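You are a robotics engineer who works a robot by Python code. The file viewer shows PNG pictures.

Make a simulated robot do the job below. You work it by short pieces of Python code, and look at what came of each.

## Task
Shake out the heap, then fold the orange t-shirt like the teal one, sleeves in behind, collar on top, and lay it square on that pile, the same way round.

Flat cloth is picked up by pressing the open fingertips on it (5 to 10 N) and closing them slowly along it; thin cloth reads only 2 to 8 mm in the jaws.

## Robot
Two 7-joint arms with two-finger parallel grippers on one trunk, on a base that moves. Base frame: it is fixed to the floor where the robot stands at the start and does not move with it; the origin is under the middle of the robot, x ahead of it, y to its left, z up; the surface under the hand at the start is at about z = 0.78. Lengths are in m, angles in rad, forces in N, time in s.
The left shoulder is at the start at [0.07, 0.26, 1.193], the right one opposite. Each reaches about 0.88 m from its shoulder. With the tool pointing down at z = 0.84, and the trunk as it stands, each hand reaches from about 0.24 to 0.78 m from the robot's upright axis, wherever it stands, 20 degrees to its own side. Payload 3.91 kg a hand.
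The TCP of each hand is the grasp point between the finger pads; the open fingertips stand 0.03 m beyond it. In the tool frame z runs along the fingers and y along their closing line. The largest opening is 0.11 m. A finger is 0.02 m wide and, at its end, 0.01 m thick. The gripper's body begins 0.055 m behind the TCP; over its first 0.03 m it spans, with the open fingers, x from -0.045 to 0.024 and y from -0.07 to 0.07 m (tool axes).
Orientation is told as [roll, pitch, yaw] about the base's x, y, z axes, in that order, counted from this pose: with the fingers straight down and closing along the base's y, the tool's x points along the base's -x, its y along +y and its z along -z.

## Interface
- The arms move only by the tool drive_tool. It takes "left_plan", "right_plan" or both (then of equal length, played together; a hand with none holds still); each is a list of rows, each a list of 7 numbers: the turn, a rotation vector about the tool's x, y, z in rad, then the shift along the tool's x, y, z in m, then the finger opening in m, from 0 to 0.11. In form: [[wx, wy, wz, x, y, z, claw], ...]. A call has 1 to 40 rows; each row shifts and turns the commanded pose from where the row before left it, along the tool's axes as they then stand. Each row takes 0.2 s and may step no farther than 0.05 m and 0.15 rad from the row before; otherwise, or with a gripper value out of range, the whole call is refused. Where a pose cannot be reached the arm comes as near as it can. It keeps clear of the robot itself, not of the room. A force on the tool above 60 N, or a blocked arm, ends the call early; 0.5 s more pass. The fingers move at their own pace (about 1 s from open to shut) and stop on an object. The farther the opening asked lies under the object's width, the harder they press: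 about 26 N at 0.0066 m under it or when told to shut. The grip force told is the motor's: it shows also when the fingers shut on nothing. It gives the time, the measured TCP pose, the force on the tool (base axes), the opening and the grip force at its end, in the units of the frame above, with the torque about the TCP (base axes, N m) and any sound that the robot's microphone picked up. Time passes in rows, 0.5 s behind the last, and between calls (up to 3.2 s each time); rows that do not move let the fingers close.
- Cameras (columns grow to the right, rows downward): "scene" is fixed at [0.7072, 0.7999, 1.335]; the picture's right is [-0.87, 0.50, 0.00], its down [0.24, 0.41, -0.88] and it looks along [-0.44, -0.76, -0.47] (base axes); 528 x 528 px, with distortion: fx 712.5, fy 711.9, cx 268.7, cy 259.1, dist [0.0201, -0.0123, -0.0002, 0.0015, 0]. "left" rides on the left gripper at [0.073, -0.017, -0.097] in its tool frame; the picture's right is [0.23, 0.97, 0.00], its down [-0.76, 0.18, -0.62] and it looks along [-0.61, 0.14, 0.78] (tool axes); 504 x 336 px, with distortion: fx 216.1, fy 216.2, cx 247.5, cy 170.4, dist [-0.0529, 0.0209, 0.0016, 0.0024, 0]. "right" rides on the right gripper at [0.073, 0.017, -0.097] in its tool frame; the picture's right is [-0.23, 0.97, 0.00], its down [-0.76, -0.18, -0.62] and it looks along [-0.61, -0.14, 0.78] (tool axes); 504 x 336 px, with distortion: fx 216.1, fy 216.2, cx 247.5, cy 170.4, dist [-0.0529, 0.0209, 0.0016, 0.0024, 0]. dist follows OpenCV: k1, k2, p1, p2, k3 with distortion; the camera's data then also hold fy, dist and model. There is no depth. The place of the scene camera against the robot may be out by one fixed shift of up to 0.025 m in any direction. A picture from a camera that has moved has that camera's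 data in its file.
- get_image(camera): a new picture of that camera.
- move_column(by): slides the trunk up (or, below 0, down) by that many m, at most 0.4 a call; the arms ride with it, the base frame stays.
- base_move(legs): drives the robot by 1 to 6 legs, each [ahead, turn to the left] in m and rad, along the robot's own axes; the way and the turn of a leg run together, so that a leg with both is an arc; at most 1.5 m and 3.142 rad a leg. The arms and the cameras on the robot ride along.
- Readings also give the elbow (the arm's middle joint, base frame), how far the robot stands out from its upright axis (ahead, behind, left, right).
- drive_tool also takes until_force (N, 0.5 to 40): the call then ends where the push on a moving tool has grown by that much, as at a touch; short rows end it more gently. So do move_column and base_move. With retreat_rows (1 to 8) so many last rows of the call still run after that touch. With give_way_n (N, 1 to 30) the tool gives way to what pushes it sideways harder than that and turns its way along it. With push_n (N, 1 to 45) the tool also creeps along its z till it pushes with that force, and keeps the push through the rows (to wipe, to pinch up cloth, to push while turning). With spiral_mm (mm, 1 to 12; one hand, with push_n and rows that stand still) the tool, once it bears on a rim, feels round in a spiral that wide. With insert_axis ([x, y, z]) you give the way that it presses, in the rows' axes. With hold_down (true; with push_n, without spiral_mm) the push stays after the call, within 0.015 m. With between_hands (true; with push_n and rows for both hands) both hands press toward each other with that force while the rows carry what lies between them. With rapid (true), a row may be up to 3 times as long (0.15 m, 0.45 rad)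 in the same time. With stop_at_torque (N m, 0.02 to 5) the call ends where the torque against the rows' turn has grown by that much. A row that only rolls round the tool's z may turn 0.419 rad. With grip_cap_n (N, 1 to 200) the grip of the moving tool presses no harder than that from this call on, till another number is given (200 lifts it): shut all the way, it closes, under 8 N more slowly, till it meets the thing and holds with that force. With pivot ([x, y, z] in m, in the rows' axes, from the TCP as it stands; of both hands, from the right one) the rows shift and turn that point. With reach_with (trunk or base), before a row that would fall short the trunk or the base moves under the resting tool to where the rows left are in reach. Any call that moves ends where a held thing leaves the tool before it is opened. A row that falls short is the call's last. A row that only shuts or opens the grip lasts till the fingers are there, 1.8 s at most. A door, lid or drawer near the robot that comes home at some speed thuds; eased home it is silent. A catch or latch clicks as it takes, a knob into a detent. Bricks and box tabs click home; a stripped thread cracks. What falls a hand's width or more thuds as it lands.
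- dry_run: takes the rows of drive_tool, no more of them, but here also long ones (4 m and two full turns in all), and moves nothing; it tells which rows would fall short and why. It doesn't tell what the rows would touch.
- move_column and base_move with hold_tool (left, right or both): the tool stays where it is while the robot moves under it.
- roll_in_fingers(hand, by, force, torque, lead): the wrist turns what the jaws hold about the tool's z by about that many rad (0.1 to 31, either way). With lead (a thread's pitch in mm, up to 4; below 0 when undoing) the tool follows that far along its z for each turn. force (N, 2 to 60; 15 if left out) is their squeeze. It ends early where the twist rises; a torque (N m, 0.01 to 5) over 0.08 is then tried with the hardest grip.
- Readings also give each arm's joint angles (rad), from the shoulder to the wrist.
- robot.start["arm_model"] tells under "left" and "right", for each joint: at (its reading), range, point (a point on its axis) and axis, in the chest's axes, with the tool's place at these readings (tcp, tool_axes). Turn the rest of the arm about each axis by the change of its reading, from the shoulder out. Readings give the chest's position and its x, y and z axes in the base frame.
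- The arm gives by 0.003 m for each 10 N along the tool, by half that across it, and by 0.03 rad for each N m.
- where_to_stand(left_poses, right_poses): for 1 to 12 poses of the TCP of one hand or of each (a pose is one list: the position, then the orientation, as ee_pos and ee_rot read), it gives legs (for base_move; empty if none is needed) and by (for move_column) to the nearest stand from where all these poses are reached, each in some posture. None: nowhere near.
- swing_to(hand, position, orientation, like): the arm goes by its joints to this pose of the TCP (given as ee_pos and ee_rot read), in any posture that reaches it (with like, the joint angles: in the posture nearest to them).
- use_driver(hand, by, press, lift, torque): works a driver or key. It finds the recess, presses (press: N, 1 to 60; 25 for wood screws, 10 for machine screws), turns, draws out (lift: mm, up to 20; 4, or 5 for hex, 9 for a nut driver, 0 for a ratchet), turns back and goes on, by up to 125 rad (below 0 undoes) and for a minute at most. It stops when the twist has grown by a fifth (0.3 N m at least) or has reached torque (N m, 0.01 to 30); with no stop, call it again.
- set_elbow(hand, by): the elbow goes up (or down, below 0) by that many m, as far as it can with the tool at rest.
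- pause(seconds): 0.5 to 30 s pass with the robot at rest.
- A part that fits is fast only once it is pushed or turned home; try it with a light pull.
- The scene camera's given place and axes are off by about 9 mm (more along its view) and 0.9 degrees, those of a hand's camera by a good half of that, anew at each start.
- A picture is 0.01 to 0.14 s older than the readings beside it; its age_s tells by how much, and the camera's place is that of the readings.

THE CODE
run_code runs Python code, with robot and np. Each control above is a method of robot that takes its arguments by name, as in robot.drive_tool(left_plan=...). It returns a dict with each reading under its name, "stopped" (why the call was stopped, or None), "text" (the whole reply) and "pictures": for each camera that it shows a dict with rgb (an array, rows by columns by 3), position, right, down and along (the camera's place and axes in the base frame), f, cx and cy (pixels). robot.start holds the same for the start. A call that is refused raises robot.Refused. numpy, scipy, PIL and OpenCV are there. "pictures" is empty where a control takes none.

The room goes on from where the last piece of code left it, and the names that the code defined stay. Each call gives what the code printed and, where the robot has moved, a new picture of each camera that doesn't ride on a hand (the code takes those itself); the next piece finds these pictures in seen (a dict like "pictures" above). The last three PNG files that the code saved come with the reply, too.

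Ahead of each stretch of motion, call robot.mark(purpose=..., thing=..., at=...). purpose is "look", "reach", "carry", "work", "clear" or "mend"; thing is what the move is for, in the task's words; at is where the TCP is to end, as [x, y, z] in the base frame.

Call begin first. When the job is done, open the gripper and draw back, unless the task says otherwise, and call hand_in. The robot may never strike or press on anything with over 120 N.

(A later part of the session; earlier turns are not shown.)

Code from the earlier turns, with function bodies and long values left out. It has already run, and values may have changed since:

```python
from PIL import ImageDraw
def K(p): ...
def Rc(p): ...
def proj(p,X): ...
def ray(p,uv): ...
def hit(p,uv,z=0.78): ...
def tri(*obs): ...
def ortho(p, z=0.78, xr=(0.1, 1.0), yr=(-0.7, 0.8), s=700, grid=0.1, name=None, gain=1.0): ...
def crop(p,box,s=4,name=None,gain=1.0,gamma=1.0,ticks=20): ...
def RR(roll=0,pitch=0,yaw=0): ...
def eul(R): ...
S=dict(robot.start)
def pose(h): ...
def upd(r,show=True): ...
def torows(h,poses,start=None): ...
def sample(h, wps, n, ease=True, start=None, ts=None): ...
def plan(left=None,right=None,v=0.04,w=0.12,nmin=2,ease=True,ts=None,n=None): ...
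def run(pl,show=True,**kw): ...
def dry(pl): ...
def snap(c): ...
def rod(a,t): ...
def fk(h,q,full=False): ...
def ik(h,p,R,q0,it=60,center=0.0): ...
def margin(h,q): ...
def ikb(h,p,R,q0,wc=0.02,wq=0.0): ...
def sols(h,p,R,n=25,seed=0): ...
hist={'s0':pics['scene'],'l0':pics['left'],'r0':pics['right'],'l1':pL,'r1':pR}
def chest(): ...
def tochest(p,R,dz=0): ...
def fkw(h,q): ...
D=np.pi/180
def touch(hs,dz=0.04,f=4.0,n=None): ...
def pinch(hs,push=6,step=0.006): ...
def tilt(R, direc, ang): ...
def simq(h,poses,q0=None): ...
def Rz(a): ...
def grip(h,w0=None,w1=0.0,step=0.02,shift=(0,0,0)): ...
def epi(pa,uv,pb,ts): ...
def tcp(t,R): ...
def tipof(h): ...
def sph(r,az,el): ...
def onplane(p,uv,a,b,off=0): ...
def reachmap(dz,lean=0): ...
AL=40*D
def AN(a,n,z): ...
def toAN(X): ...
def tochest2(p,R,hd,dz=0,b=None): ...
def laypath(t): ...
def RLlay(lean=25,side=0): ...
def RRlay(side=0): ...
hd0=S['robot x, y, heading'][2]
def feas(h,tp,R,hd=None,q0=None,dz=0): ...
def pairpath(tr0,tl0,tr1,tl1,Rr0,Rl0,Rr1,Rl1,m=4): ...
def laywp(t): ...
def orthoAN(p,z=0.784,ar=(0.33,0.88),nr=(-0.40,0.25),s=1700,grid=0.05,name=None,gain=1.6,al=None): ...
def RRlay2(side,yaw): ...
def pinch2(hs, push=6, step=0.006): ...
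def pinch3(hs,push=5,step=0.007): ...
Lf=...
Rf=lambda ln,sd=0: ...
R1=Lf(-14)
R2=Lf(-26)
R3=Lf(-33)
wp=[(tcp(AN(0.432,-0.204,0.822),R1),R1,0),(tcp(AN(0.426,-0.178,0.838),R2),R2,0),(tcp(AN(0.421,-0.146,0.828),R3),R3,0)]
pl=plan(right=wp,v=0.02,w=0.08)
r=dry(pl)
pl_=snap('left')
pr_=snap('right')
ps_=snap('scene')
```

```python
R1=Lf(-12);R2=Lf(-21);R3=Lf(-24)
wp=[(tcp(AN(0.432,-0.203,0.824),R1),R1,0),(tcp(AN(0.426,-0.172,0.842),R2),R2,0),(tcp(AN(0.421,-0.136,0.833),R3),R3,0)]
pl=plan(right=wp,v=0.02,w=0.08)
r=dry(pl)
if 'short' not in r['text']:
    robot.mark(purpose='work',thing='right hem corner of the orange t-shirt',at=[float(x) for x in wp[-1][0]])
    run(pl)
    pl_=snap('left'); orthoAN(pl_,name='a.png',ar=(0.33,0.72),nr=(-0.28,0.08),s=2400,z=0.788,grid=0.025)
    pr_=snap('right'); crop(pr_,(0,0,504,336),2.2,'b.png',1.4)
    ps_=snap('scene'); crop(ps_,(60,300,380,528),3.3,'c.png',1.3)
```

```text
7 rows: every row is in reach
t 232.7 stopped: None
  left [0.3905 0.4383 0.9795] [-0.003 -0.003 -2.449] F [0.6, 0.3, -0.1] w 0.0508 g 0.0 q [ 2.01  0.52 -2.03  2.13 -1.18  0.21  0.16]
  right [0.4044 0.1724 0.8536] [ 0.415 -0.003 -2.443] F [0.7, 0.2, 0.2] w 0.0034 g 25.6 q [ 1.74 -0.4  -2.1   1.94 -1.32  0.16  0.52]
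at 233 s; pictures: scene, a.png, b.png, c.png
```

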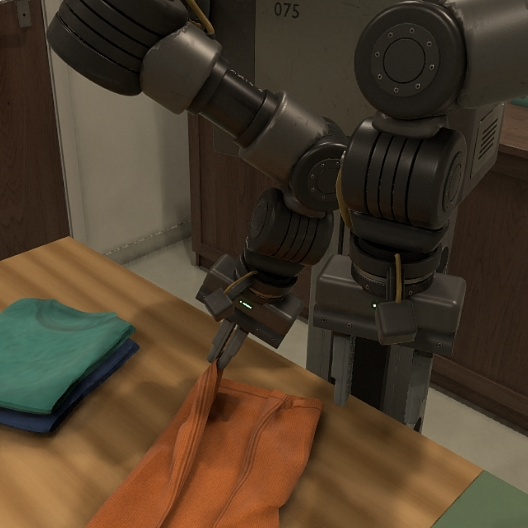

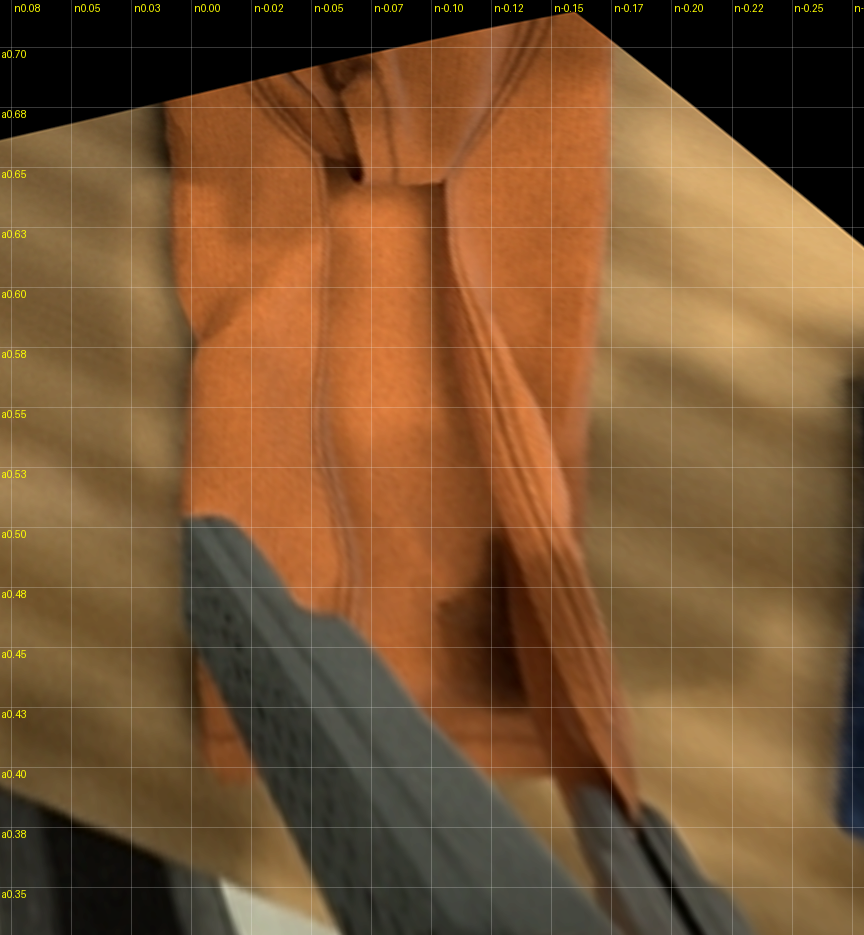

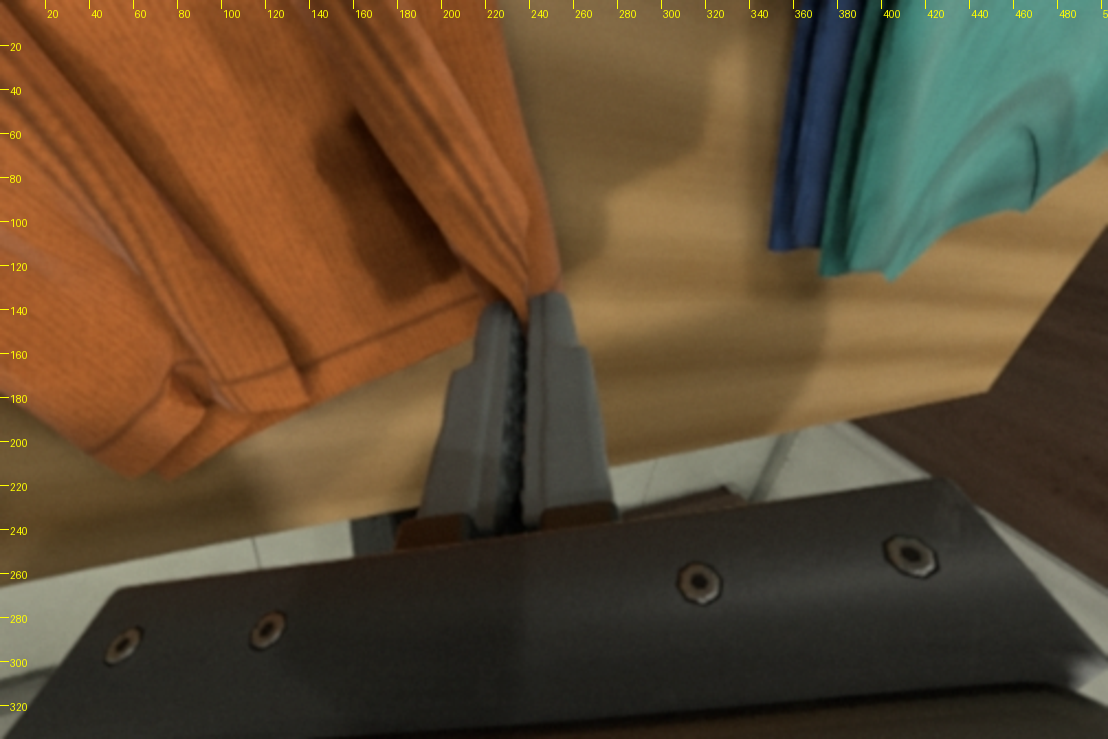

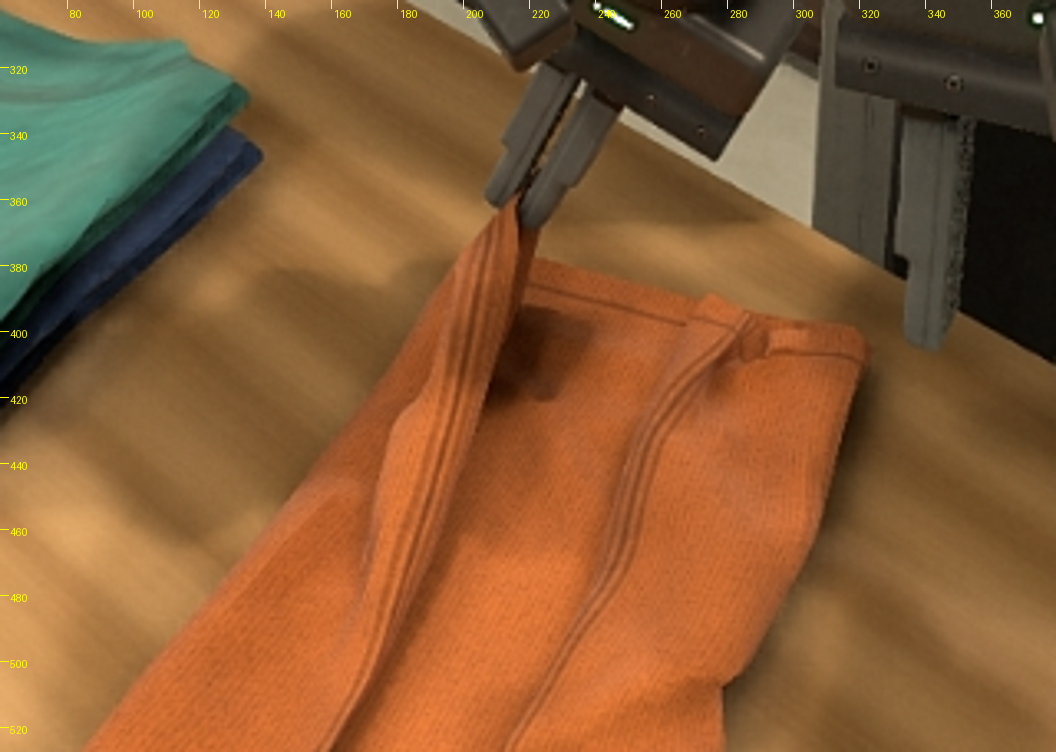

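```python
R3=Lf(-24)
wp=[(tcp(AN(0.421,-0.131,0.806),R3),R3,0)]
pl=plan(right=wp,n=3)
robot.mark(purpose='work',thing='right hem corner of the orange t-shirt',at=[float(x) for x in wp[-1][0]])
run(pl)
pl_=snap('left'); orthoAN(pl_,name='a.png',ar=(0.33,0.72),nr=(-0.28,0.08),s=2400,z=0.788,grid=0.025)
pr_=snap('right'); orthoAN(pr_,z=0.790,name='b.png',ar=(0.35,0.55),nr=(-0.25,0.03),s=3600,grid=0.025)
ps_=snap('scene'); crop(ps_,(60,300,380,528),3.3,'c.png',1.3)
```

```text
t 234.1 stopped: None
  left [0.3904 0.4384 0.98  ] [-2.000e-03 -3.000e-03 -2.449e+00] F [-0.1, 0.6, 0.1] w 0.0508 g 0.0 q [ 2.01  0.52 -2.03  2.13 -1.18  0.2   0.16]
  right [0.4006 0.1774 0.8262] [ 0.421  0.    -2.445] F [0.4, 0.1, -0.2] w 0.0034 g 25.9 q [ 1.62 -0.41 -2.11  1.85 -1.39  0.09  0.48]
at 235 s; pictures: scene, a.png, b.png, c.png
```

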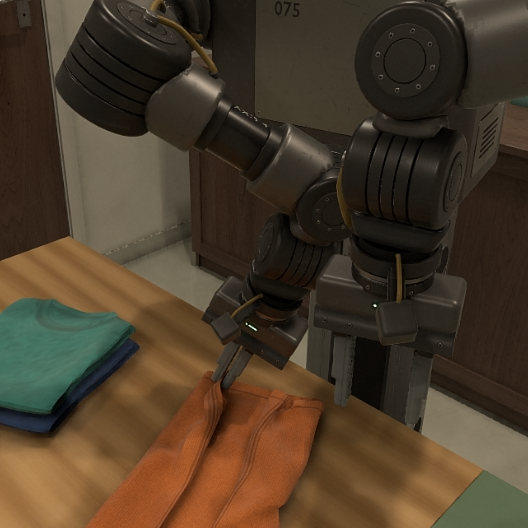

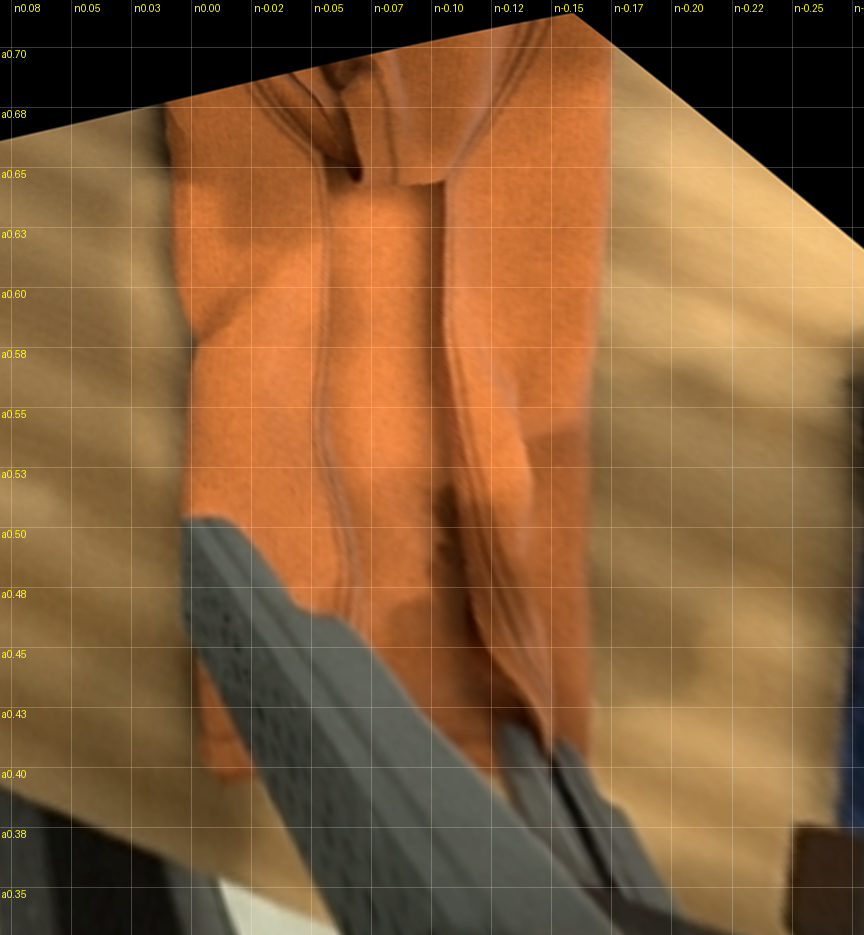

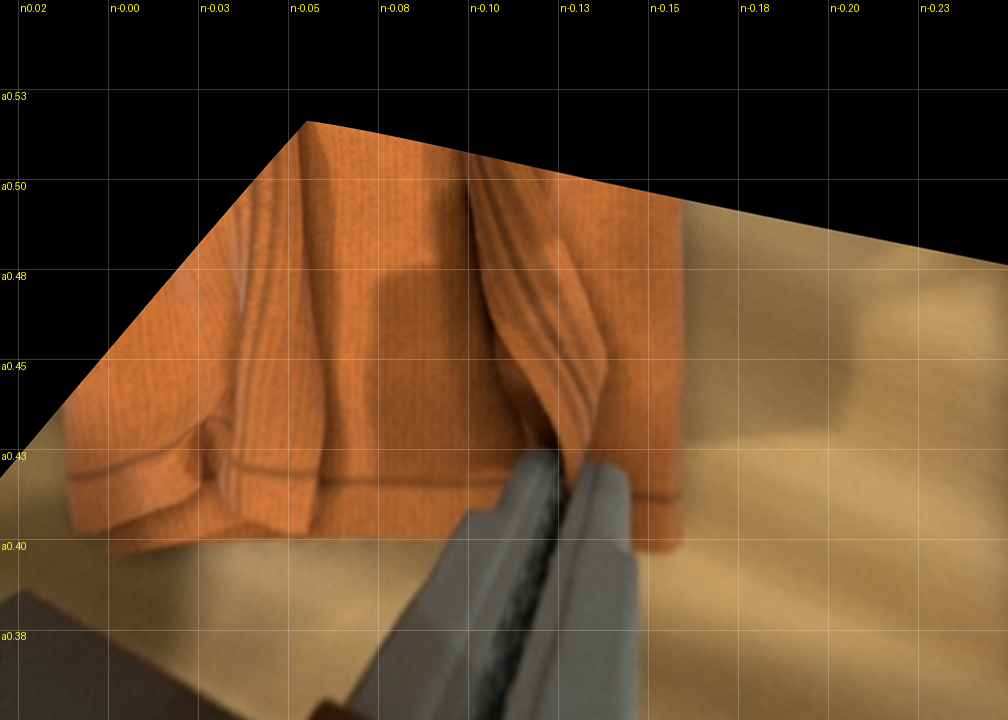

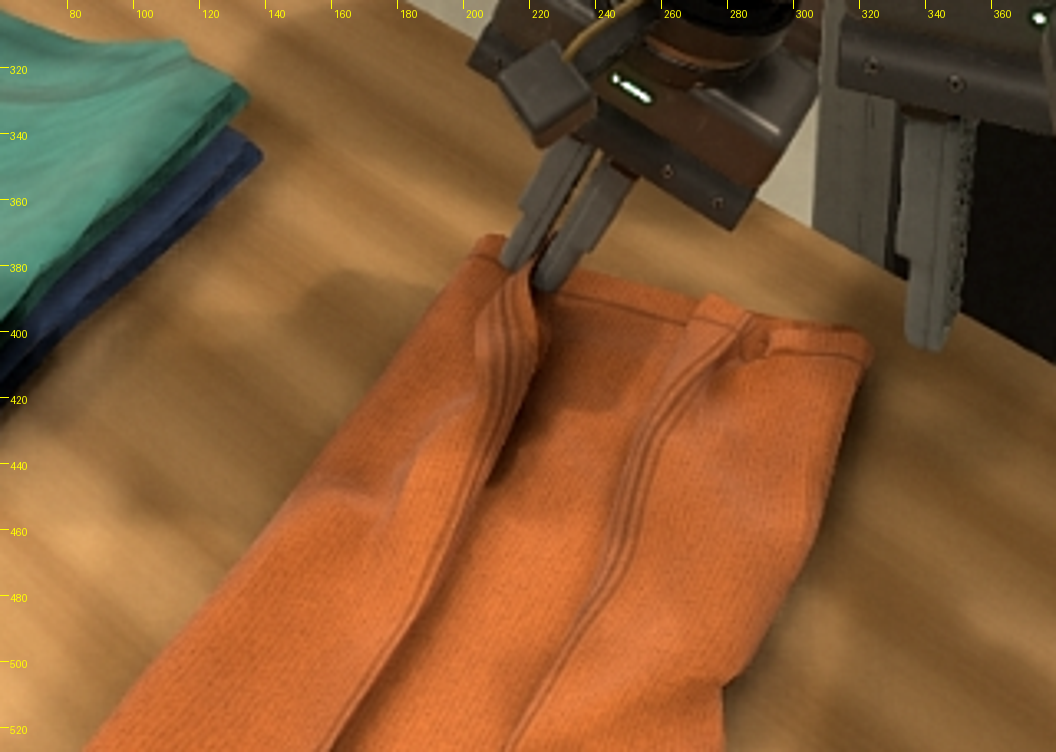

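```python
print(hd0)
def eul(R):
    from scipy.spatial.transform import Rotation as Ro
    return list(Ro.from_matrix(R@RR(0,0,0).T).as_euler('xyz'))
RL=RR(0,0,AL+270*D); RRt=RR(0,0,AL+90*D)
print(eul(RL),eul(RRt))
def P(a,n,z,R): return [float(x) for x in AN(a,n,z)]+[float(x) for x in eul(R)]
for name,L,Rr in [('sh',[P(0.795,-0.008,0.812,RL),P(0.795,-0.008,0.87,RL)],[P(0.785,-0.155,0.812,RRt),P(0.785,-0.155,0.87,RRt)]),
                  ('hem',[P(0.41,-0.008,0.812,RL)],[P(0.41,-0.155,0.812,RRt)]),
                  ('both',[P(0.795,-0.008,0.812,RL),P(0.41,-0.008,0.812,RL),P(0.6,-0.008,1.0,RL)],[P(0.785,-0.155,0.812,RRt),P(0.41,-0.155,0.812,RRt),P(0.6,-0.155,1.0,RRt)]),
                  ('pile',[P(0.39,-0.30,0.85,RL),P(0.55,-0.30,1.05,RL)],[P(0.39,-0.45,0.85,RRt),P(0.55,-0.45,1.05,RRt)])]:
    r=robot.where_to_stand(left_poses=L,right_poses=Rr); print(name,r['text'])
```

```text
0.531
[np.float64(0.0), np.float64(0.0), np.float64(-0.8726646259971649)] [np.float64(0.0), np.float64(0.0), np.float64(2.2689280275926285)]
sh legs: [[0.0, 0.464], [0.1677, 0.0], [0.0, -0.464]]
by: 0.0
hem legs: []
by: 0.2
both legs: [[0.0, -0.785], [0.2121, 0.0], [0.0, 1.047]]
by: 0.1
pile legs: [[0.0, 1.107], [-0.1677, 0.0], [0.0, -1.107]]
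by: 0.1
at 235 s; pictures: scene
```

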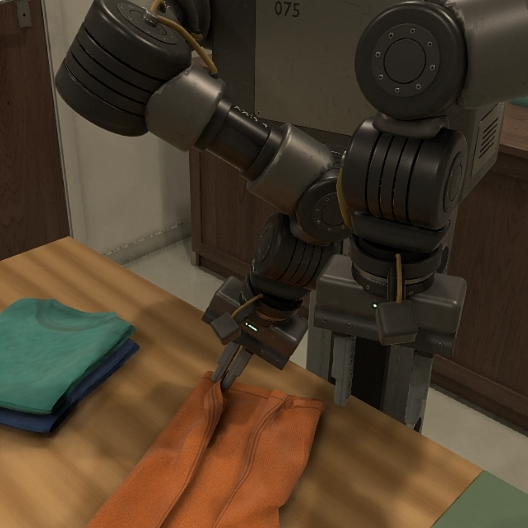

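```python
def fe(h,p,R,b,hd,dz=0,seeds=None):
    best=-9
    for q0 in (seeds or ([[2.0,0.1,-2,1.8,-1,0.3,x] for x in(-2,0,2)]+[[2.2,0.0,-2,1.0,-1,0.9,x] for x in(-2,0,2)])):
        q,e=ikb(h,*tochest2(p,R,hd,dz,b),np.array(q0,float),wc=0.004)
        m=round(margin(h,q),2) if e<1.5e-3 else -round(e,3)
        if m>best: best=m; bq=q
    return best
b0=np.array(S['robot x, y, heading'][:2])
for hd in (30.4,38):
  for fw in (0,0.03,0.06):
    for dz in (0,-0.08,0.08):
        b=b0+fw*np.array([np.cos(hd*D),np.sin(hd*D)])
        o=[fe('left',AN(0.795,-0.008,0.812),RL,b,hd*D,dz),fe('right',AN(0.785,-0.155,0.812),RRt,b,hd*D,dz),
           fe('left',AN(0.41,-0.008,0.812),RL,b,hd*D,dz),fe('right',AN(0.41,-0.155,0.812),RRt,b,hd*D,dz)]
        print(hd,fw,dz,[float(x) for x in o])
```

```text
30.4 0 0 [0.22, -0.037, 0.22, 0.35]
30.4 0 -0.08 [0.31, -0.027, 0.07, 0.22]
30.4 0 0.08 [-0.008, -0.055, 0.32, 0.33]
30.4 0.03 0 [0.32, -0.016, 0.14, 0.28]
30.4 0.03 -0.08 [0.32, -0.006, 0.01, 0.14]
30.4 0.03 0.08 [0.36, -0.035, 0.3, 0.31]
30.4 0.06 0 [0.34, 0.03, 0.08, 0.21]
30.4 0.06 -0.08 [0.34, 0.09, -0.017, 0.07]
30.4 0.06 0.08 [0.34, -0.015, 0.28, 0.29]
38 0 0 [-0.018, -0.01, 0.33, 0.25]
38 0 -0.08 [-0.008, 0.01, 0.19, 0.11]
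38 0 0.08 [-0.035, -0.028, 0.31, 0.33]
38 0.03 0 [0.07, 0.22, 0.25, 0.17]
38 0.03 -0.08 [0.21, 0.28, 0.11, 0.02]
38 0.03 0.08 [-0.014, -0.007, 0.29, 0.32]
38 0.06 0 [0.28, 0.32, 0.19, 0.1]
38 0.06 -0.08 [0.32, 0.33, 0.04, -0.011]
38 0.06 0.08 [0.16, 0.24, 0.27, 0.29]
at 235 s; pictures: none, as the robot has not moved
```

```python
for hd in (35,36.5,38):
    b=b0+0.05*np.array([np.cos((hd+30.4)/2*D),np.sin((hd+30.4)/2*D)])
    o=[fe('left',AN(0.795,-0.008,0.812),RL,b,hd*D),fe('right',AN(0.785,-0.155,0.812),RRt,b,hd*D),
       fe('left',AN(0.795,-0.008,0.90),RL,b,hd*D),fe('right',AN(0.785,-0.155,0.90),RRt,b,hd*D),
           fe('left',AN(0.41,-0.008,0.812),RL,b,hd*D),fe('right',AN(0.41,-0.155,0.812),RRt,b,hd*D)]
    print(hd,[float(x) for x in o])
R3=Lf(-23);R2=Lf(-18)
wl=[(tcp(AN(0.421,-0.135,0.804),R3),R3,0.0),(tcp(AN(0.421,-0.134,0.803),R3),R3,0.022),(tcp(AN(0.421,-0.120,0.803),R2),R2,0.026),(tcp(AN(0.424,-0.112,0.832),Lf(-14)),Lf(-14),0.026)]
pl=plan(right=wl,n=9,ease=False)
r=dry(pl)
if 'short' not in r['text']:
    robot.mark(purpose='clear',thing='right hem corner of the orange t-shirt',at=[float(x) for x in wl[-1][0]])
    run(pl)
    pl_=snap('left'); orthoAN(pl_,name='a.png',ar=(0.33,0.72),nr=(-0.28,0.08),s=2400,z=0.788,grid=0.025)
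    pr_=snap('right'); crop(pr_,(0,0,504,336),2.2,'b.png',1.4)
    ps_=snap('scene'); crop(ps_,(60,300,380,528),3.3,'c.png',1.3)
```

```text
35 [0.32, 0.18, 0.32, 0.24, 0.16, 0.17]
36.5 [0.31, 0.24, 0.32, 0.29, 0.18, 0.15]
38 [0.25, 0.3, 0.3, 0.32, 0.2, 0.13]
9 rows: every row is in reach
t 237.0 stopped: None
  left [0.3906 0.4383 0.9794] [-2.000e-03 -3.000e-03 -2.449e+00] F [0.4, 0.8, 0.4] w 0.0508 g 0.1 q [ 2.01  0.52 -2.03  2.13 -1.18  0.2   0.16]
  right [0.3939 0.191  0.8531] [ 2.440e-01  2.000e-03 -2.442e+00] F [-0.1, 0.3, -0.2] w 0.0263 g 0.1 q [ 1.7  -0.31 -2.02  1.97 -1.29  0.04  0.5 ]
at 237 s; pictures: scene, a.png, b.png, c.png
```

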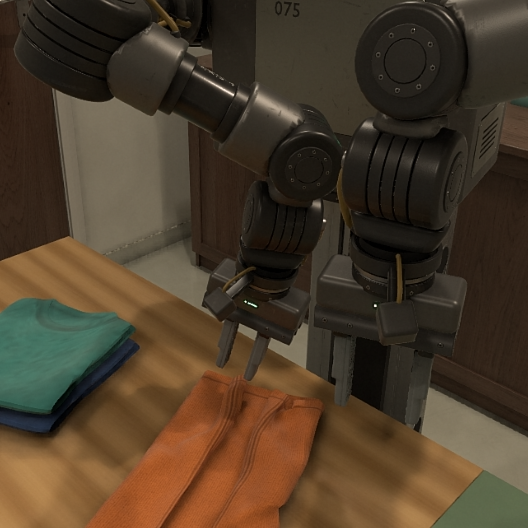

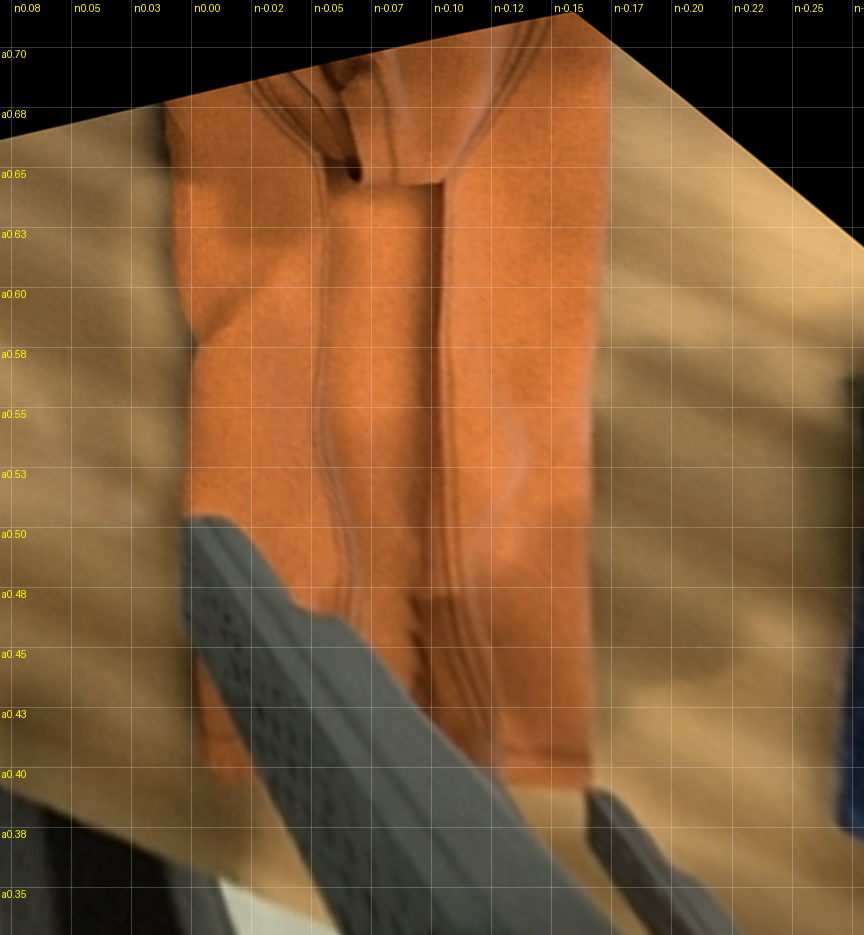

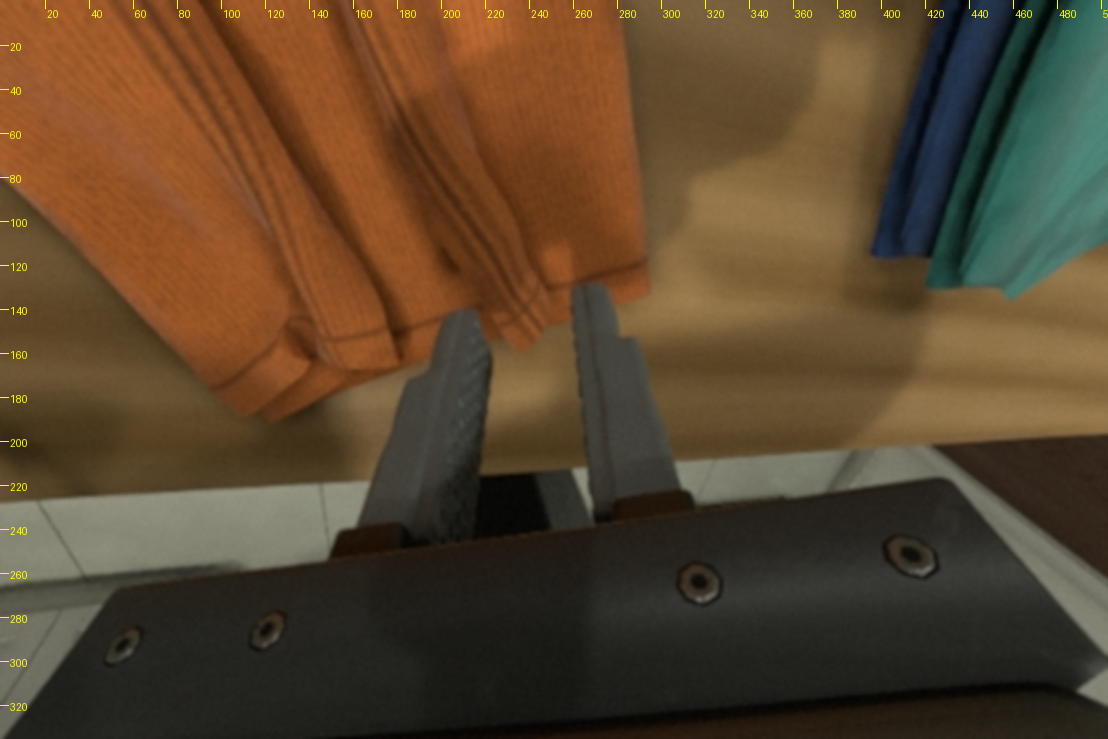

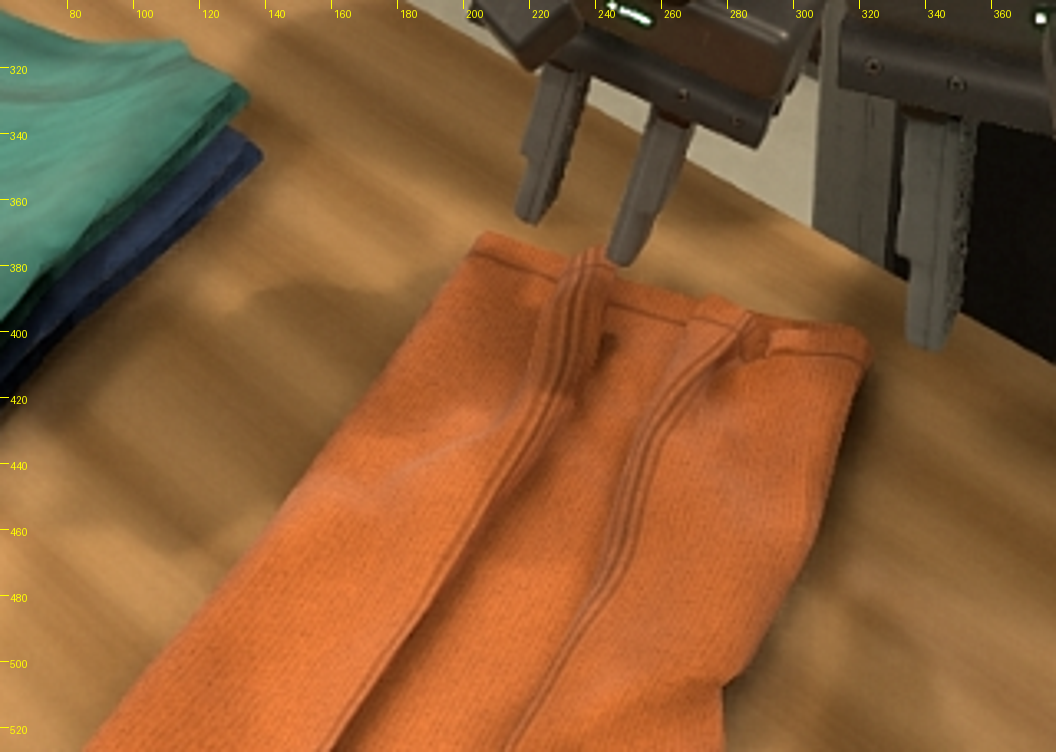

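```python
hd_a=S['robot x, y, heading'][2]; turn=6.1*D
b0=np.array(S['robot x, y, heading'][:2]); b1=b0+0.05*np.array([np.cos(hd_a+turn/2),np.sin(hd_a+turn/2)])
def before(p,R):
    A=Rz(-turn); return A@(np.array(p)-np.r_[b1,0])+np.r_[b0,0], A@R
pL,QL=before(AN(0.775,0.003,0.935),RL); pR,QR=before(AN(0.77,-0.167,0.935),RRt)
print(toAN(pL),toAN(pR))
wl=[(AN(0.65,0.04,0.97),RR(0,0,AL+220*D),0.05),(pL,QL,0.045)]
wr=[(AN(0.52,-0.19,0.93),RR(0,0,AL+150*D),0.04),(pR,QR,0.045)]
pl=plan(left=wl,right=wr,v=0.04,w=0.14)
r=dry(pl)
if 'short' not in r['text']:
    robot.mark(purpose='reach',thing='shoulders of the orange t-shirt',at=[float(x) for x in AN(0.77,-0.167,0.935)])
    run(pl,show=False)
    r=upd(robot.base_move(legs=[[0.05,float(turn)]]))
    print(S['robot x, y, heading'],toAN(pose('left')[0]),toAN(pose('right')[0]))
    pl_=snap('left'); orthoAN(pl_,name='a.png',ar=(0.50,0.92),nr=(-0.28,0.10),s=2400,z=0.79,grid=0.025)
    pr_=snap('right'); orthoAN(pr_,name='b.png',ar=(0.50,0.92),nr=(-0.28,0.10),s=2400,z=0.79,grid=0.025)
    hist['c3l']=pl_; hist['c3r']=pr_
```

```text
[ 0.72831214 -0.05756361  0.935     ] [ 0.70527555 -0.22606974  0.935     ]
16 rows: every row is in reach
t 242.5 stopped: None
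  left [0.5921 0.4988 0.9356] [ 0.     0.    -0.874] F [-0.1, 0.4, 0.0] w 0.0448 g 0.0 q [ 1.76  0.05 -2.    1.12 -1.27  0.35  1.14]
  right [0.696  0.3658 0.9356] [0.    0.    2.272] F [0.1, 0.0, -0.6] w 0.0433 g 0.1 q [ 1.76 -0.01 -2.03  1.05 -1.26  0.39  1.01]
[0.1474, 0.0585, 0.638] [0.77419737 0.00150842 0.9356    ] [ 0.76829864 -0.16716112  0.9356    ]
at 242 s; pictures: scene, a.png, b.png
```

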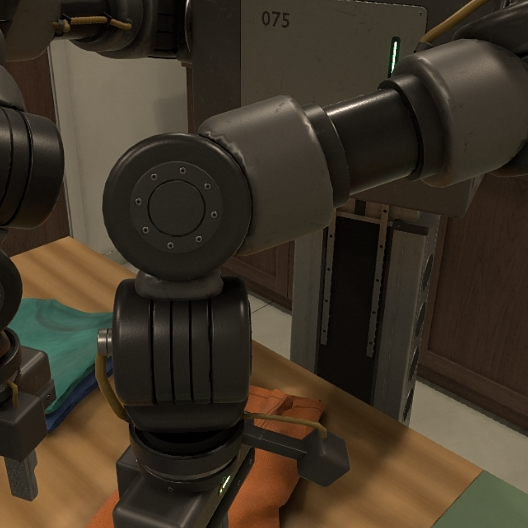

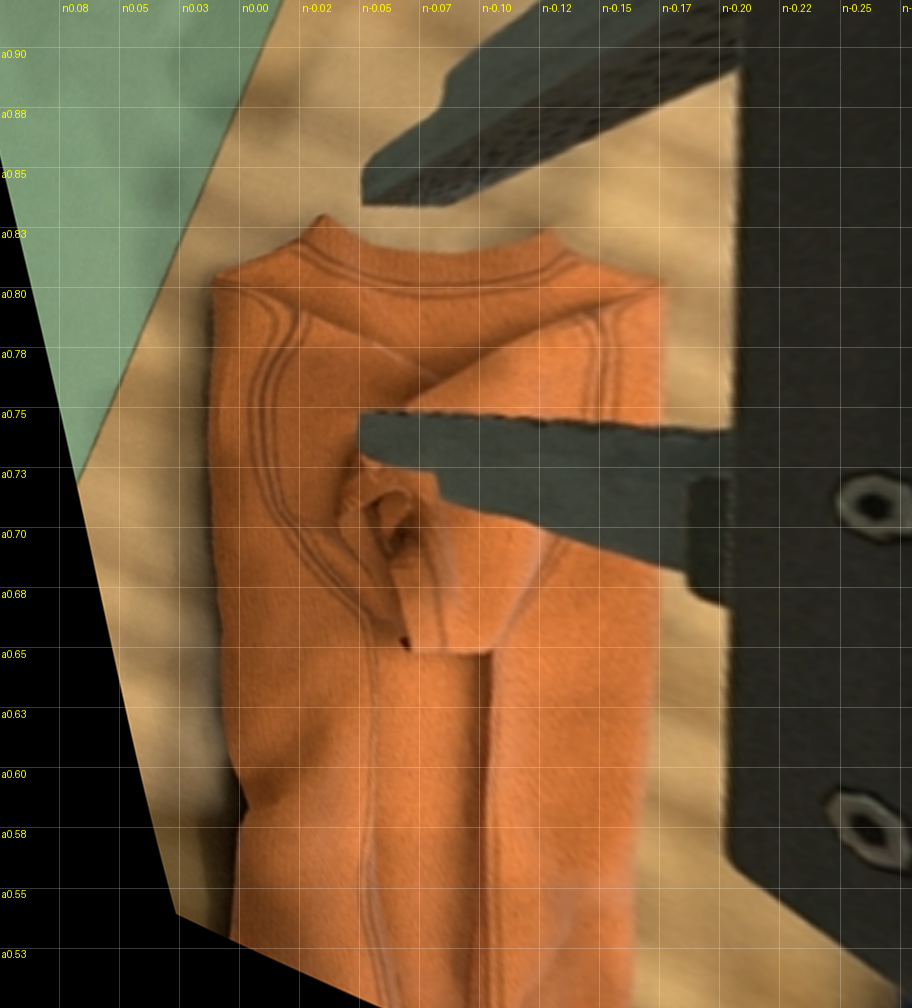

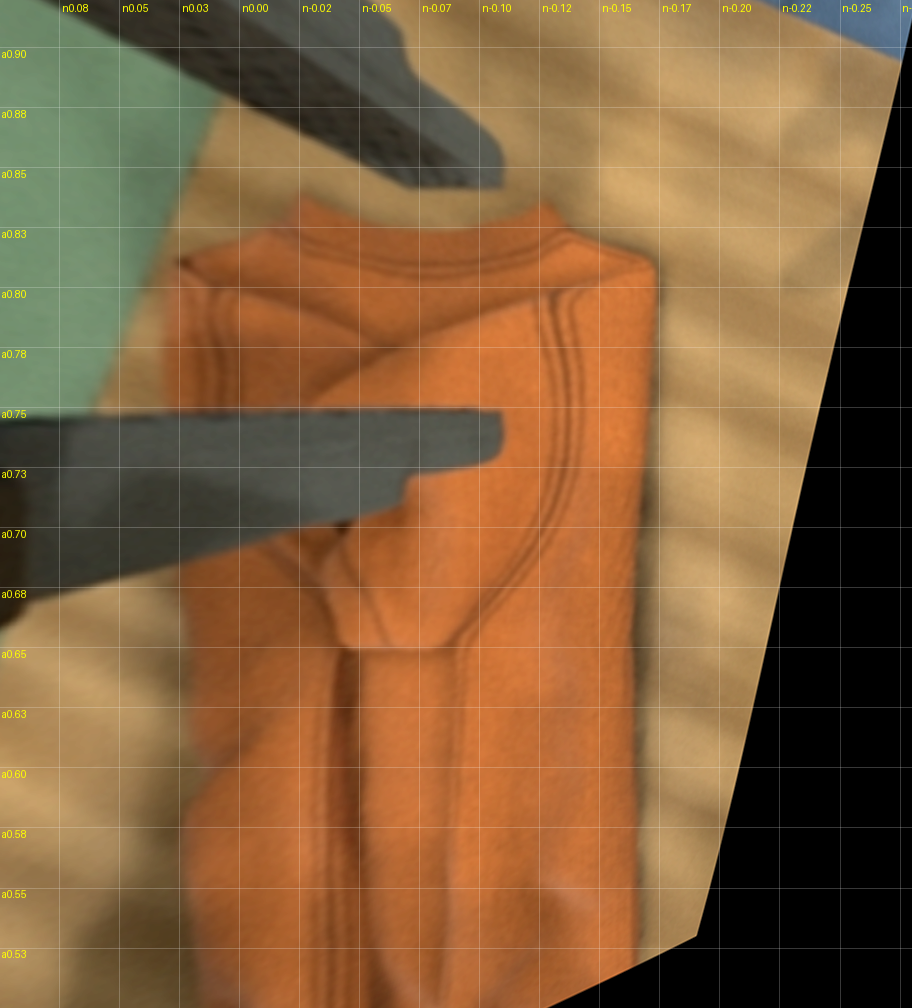

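```python
crop(pl_,(0,0,504,336),2.2,'a.png',1.4)
crop(pr_,(0,0,504,336),2.2,'b.png',1.4)
def anpix(p,a,n,z=0.79): return proj(p,AN(a,n,z))
for nm,l,r_ in [('Lcorner',(0.805,0.011),(0.812,0.028)),('Rcorner',(0.802,-0.177),(0.812,-0.172)),('Lneck',(0.830,-0.035),(0.838,-0.027)),('Rneck',(0.825,-0.13),(0.835,-0.128)),('cuff',(0.648,-0.07),(0.65,-0.042)),('armpitR',(0.648,-0.105),(0.65,-0.087))]:
    X=tri((pl_,anpix(pl_,*l)),(pr_,anpix(pr_,*r_)))
    print(nm,X if not isinstance(X,tuple) else (np.round(toAN(X[0]),4),X[1:]))
    if not isinstance(X,tuple): print(np.round(toAN(X),4))
```

```text
Lcorner (array([0.8057, 0.0139, 0.8023]), ([0.003098810577702426, 0.003098810577702219],))
Rcorner (array([ 0.8059, -0.1734,  0.7948]), ([0.0047426864686607745, 0.004742686468660638],))
Lneck (array([ 0.832 , -0.033 ,  0.7959]), ([0.0036463644635469483, 0.003646364463546892],))
Rneck (array([ 0.8292, -0.1295,  0.7923]), ([0.004713217035010016, 0.0047132170350100856],))
cuff (array([ 0.6577, -0.058 ,  0.81  ]), ([0.0006056561576327008, 0.0006056561576326881],))
armpitR (array([ 0.6548, -0.0951,  0.8032]), ([0.0007064301537391378, 0.0007064301537391585],))
at 242 s; pictures: a.png, b.png
```

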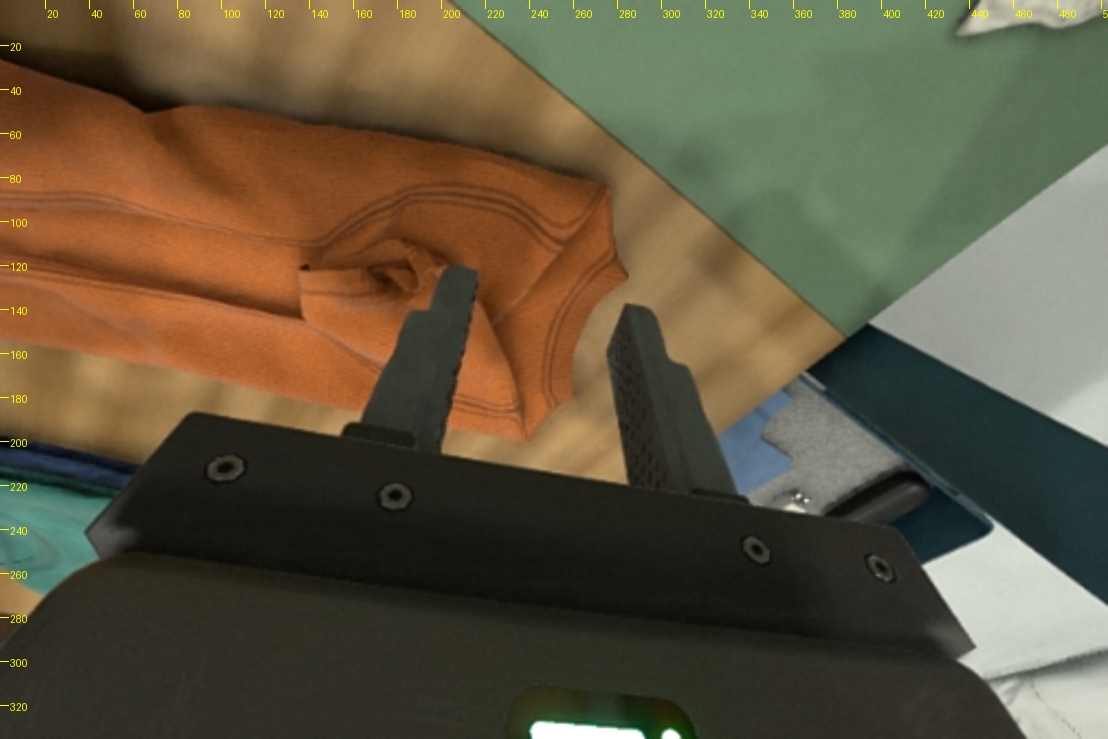

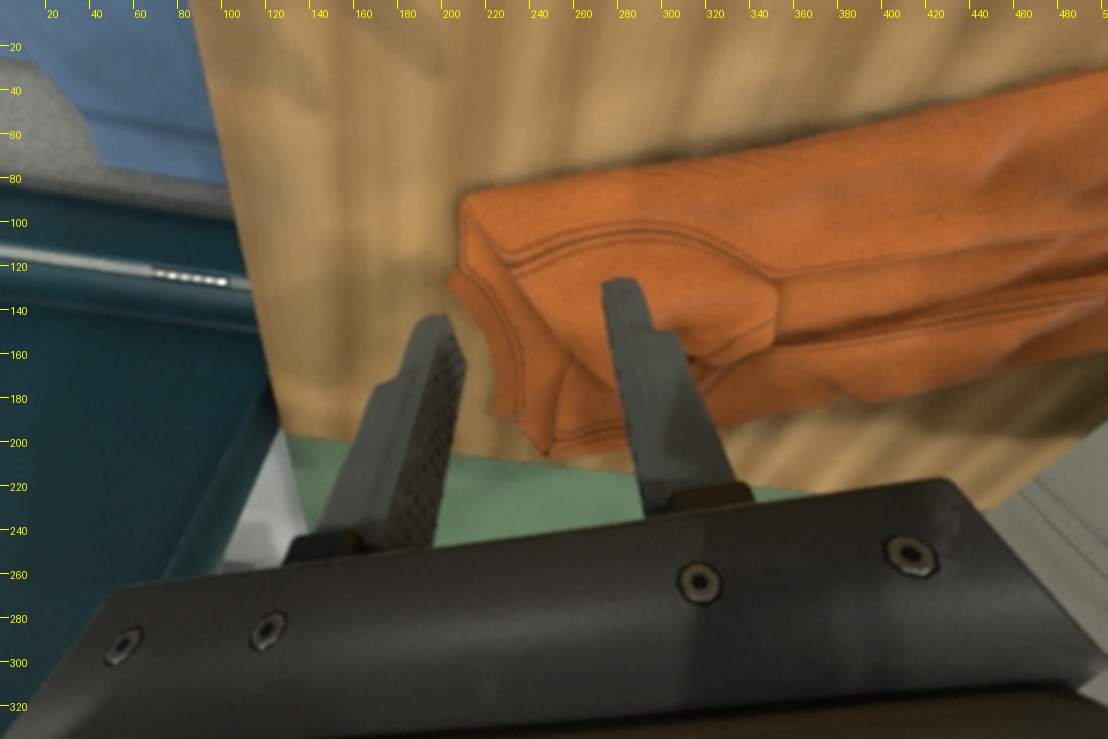

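```python
wl=[(AN(0.803,-0.006,0.838),RL,0.042)]
wr=[(AN(0.805,-0.156,0.838),RRt,0.042)]
pl=plan(left=wl,right=wr,v=0.03)
r=dry(pl)
if 'short' not in r['text']:
    robot.mark(purpose='reach',thing='shoulders of the orange t-shirt',at=[float(x) for x in AN(0.805,-0.156,0.812)])
    run(pl)
    pl_=snap('left'); pr_=snap('right')
    def foot(I,h,ar,nr,s,w=None,dz=0):
        p,R=pose(h); w=w or S[h+'_width']; d=ImageDraw.Draw(I)
        for sg in(1,-1):
            c=[toAN(p+R[:,0]*x+R[:,1]*sg*y) for x,y in((-.01,w/2),(.01,w/2),(.01,w/2+.01),(-.01,w/2+.01),(-.01,w/2))]
            d.line([((nr[1]-q[1])*s,(ar[1]-q[0])*s) for q in c],fill=(0,255,255),width=1)
        return I
    ar=(0.72,0.87);nr=(-0.10,0.06)
    foot(orthoAN(pl_,ar=ar,nr=nr,s=5000,z=0.79,grid=0.01),'left',ar,nr,5000).save('a.png')
    nr=(-0.22,-0.06)
    foot(orthoAN(pr_,ar=ar,nr=nr,s=5000,z=0.79,grid=0.01),'right',ar,nr,5000).save('b.png')
```

```text
5 rows: every row is in reach
t 244.2 stopped: None
  left [0.6188 0.5123 0.8374] [-0.002  0.    -0.874] F [0.3, 0.7, 0.2] w 0.0419 g 0.2 q [ 1.56 -0.1  -2.15  0.74 -1.16  0.41  0.98]
  right [0.7164 0.3991 0.8375] [0.    0.    2.274] F [0.0, 0.1, 0.0] w 0.0433 g 0.1 q [ 1.53 -0.24 -2.32  0.5  -1.12  0.61  0.84]
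at 244 s; pictures: scene, a.png, b.png
```

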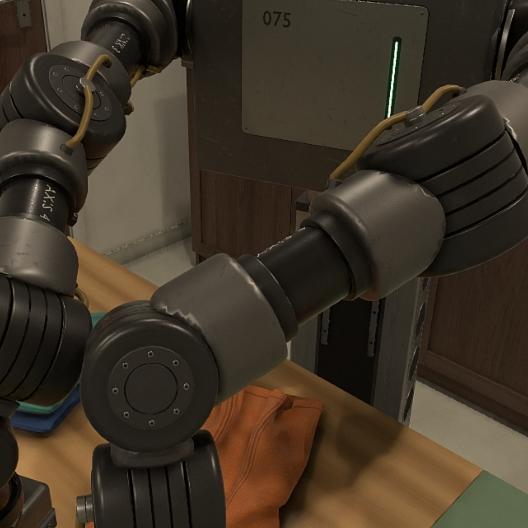

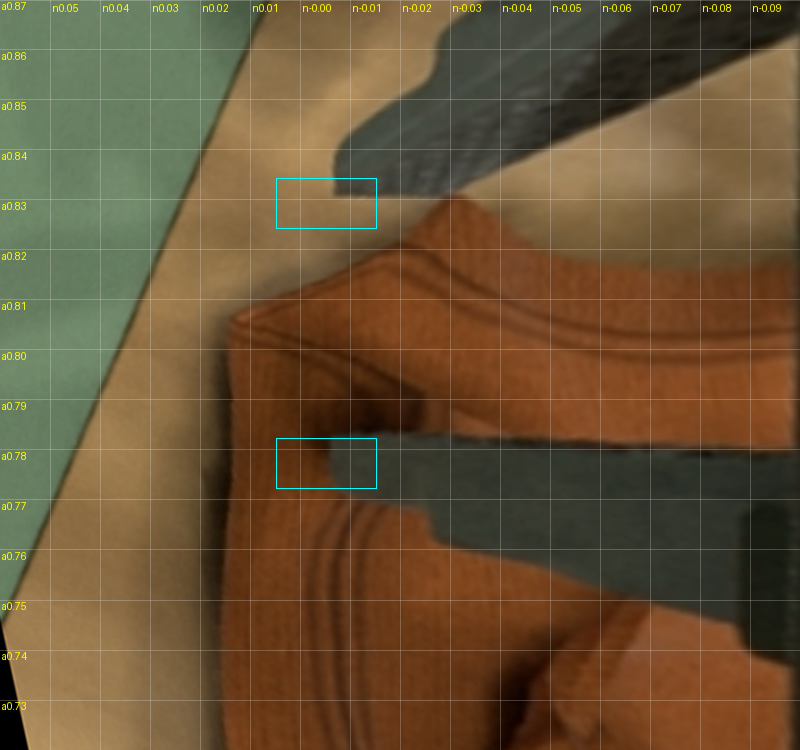

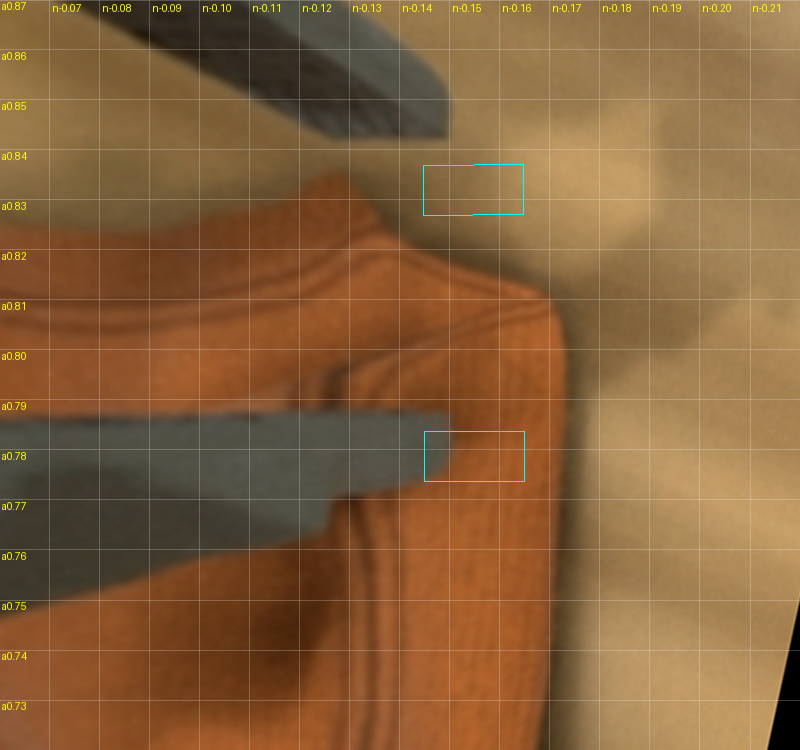

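```python
wl=[(AN(0.804,-0.005,0.824),RL,0.038)]
wr=[(AN(0.801,-0.156,0.824),RRt,0.038)]
run(plan(left=wl,right=wr,n=2),show=False)
r=touch(['left','right'],0.02)
r=run({h+'_plan':[[0,0,0,0,0,0,0.038]]*3 for h in('left','right')},push_n=7)
pl_=snap('left'); pr_=snap('right')
crop(pl_,(120,20,420,240),3.3,'a.png',1.5); crop(pr_,(90,20,390,240),3.3,'b.png',1.5)
```

```text
t 246.7 stopped: stopped in row 4 (right hand): the force on the tool changed by as much as was asked; the commanded pose now lies on the row's line, as far along as the tool got
  left [0.6186 0.5133 0.8152] [-0.003  0.    -0.874] F [0.3, 0.7, 1.2] w 0.0378 g 0.0 q [ 1.52 -0.12 -2.18  0.66 -1.13  0.43  0.96]
  right [0.7134 0.3948 0.8157] [2.000e-03 0.000e+00 2.267e+00] F [0.5, 0.4, 1.6] w 0.0384 g 0.1 q [ 1.49 -0.24 -2.31  0.49 -1.1   0.58  0.84]
t 247.6 stopped: None
  left [0.6184 0.5131 0.8142] [-0.003  0.    -0.874] F [0.9, 1.6, 5.2] w 0.0377 g 0.0 q [ 1.51 -0.13 -2.18  0.65 -1.13  0.43  0.96]
  right [0.714  0.3949 0.815 ] [2.000e-03 0.000e+00 2.265e+00] F [-0.6, 0.1, 4.7] w 0.0385 g 0.6 q [ 1.48 -0.25 -2.33  0.48 -1.1   0.59  0.84]
at 248 s; pictures: scene, a.png, b.png
```

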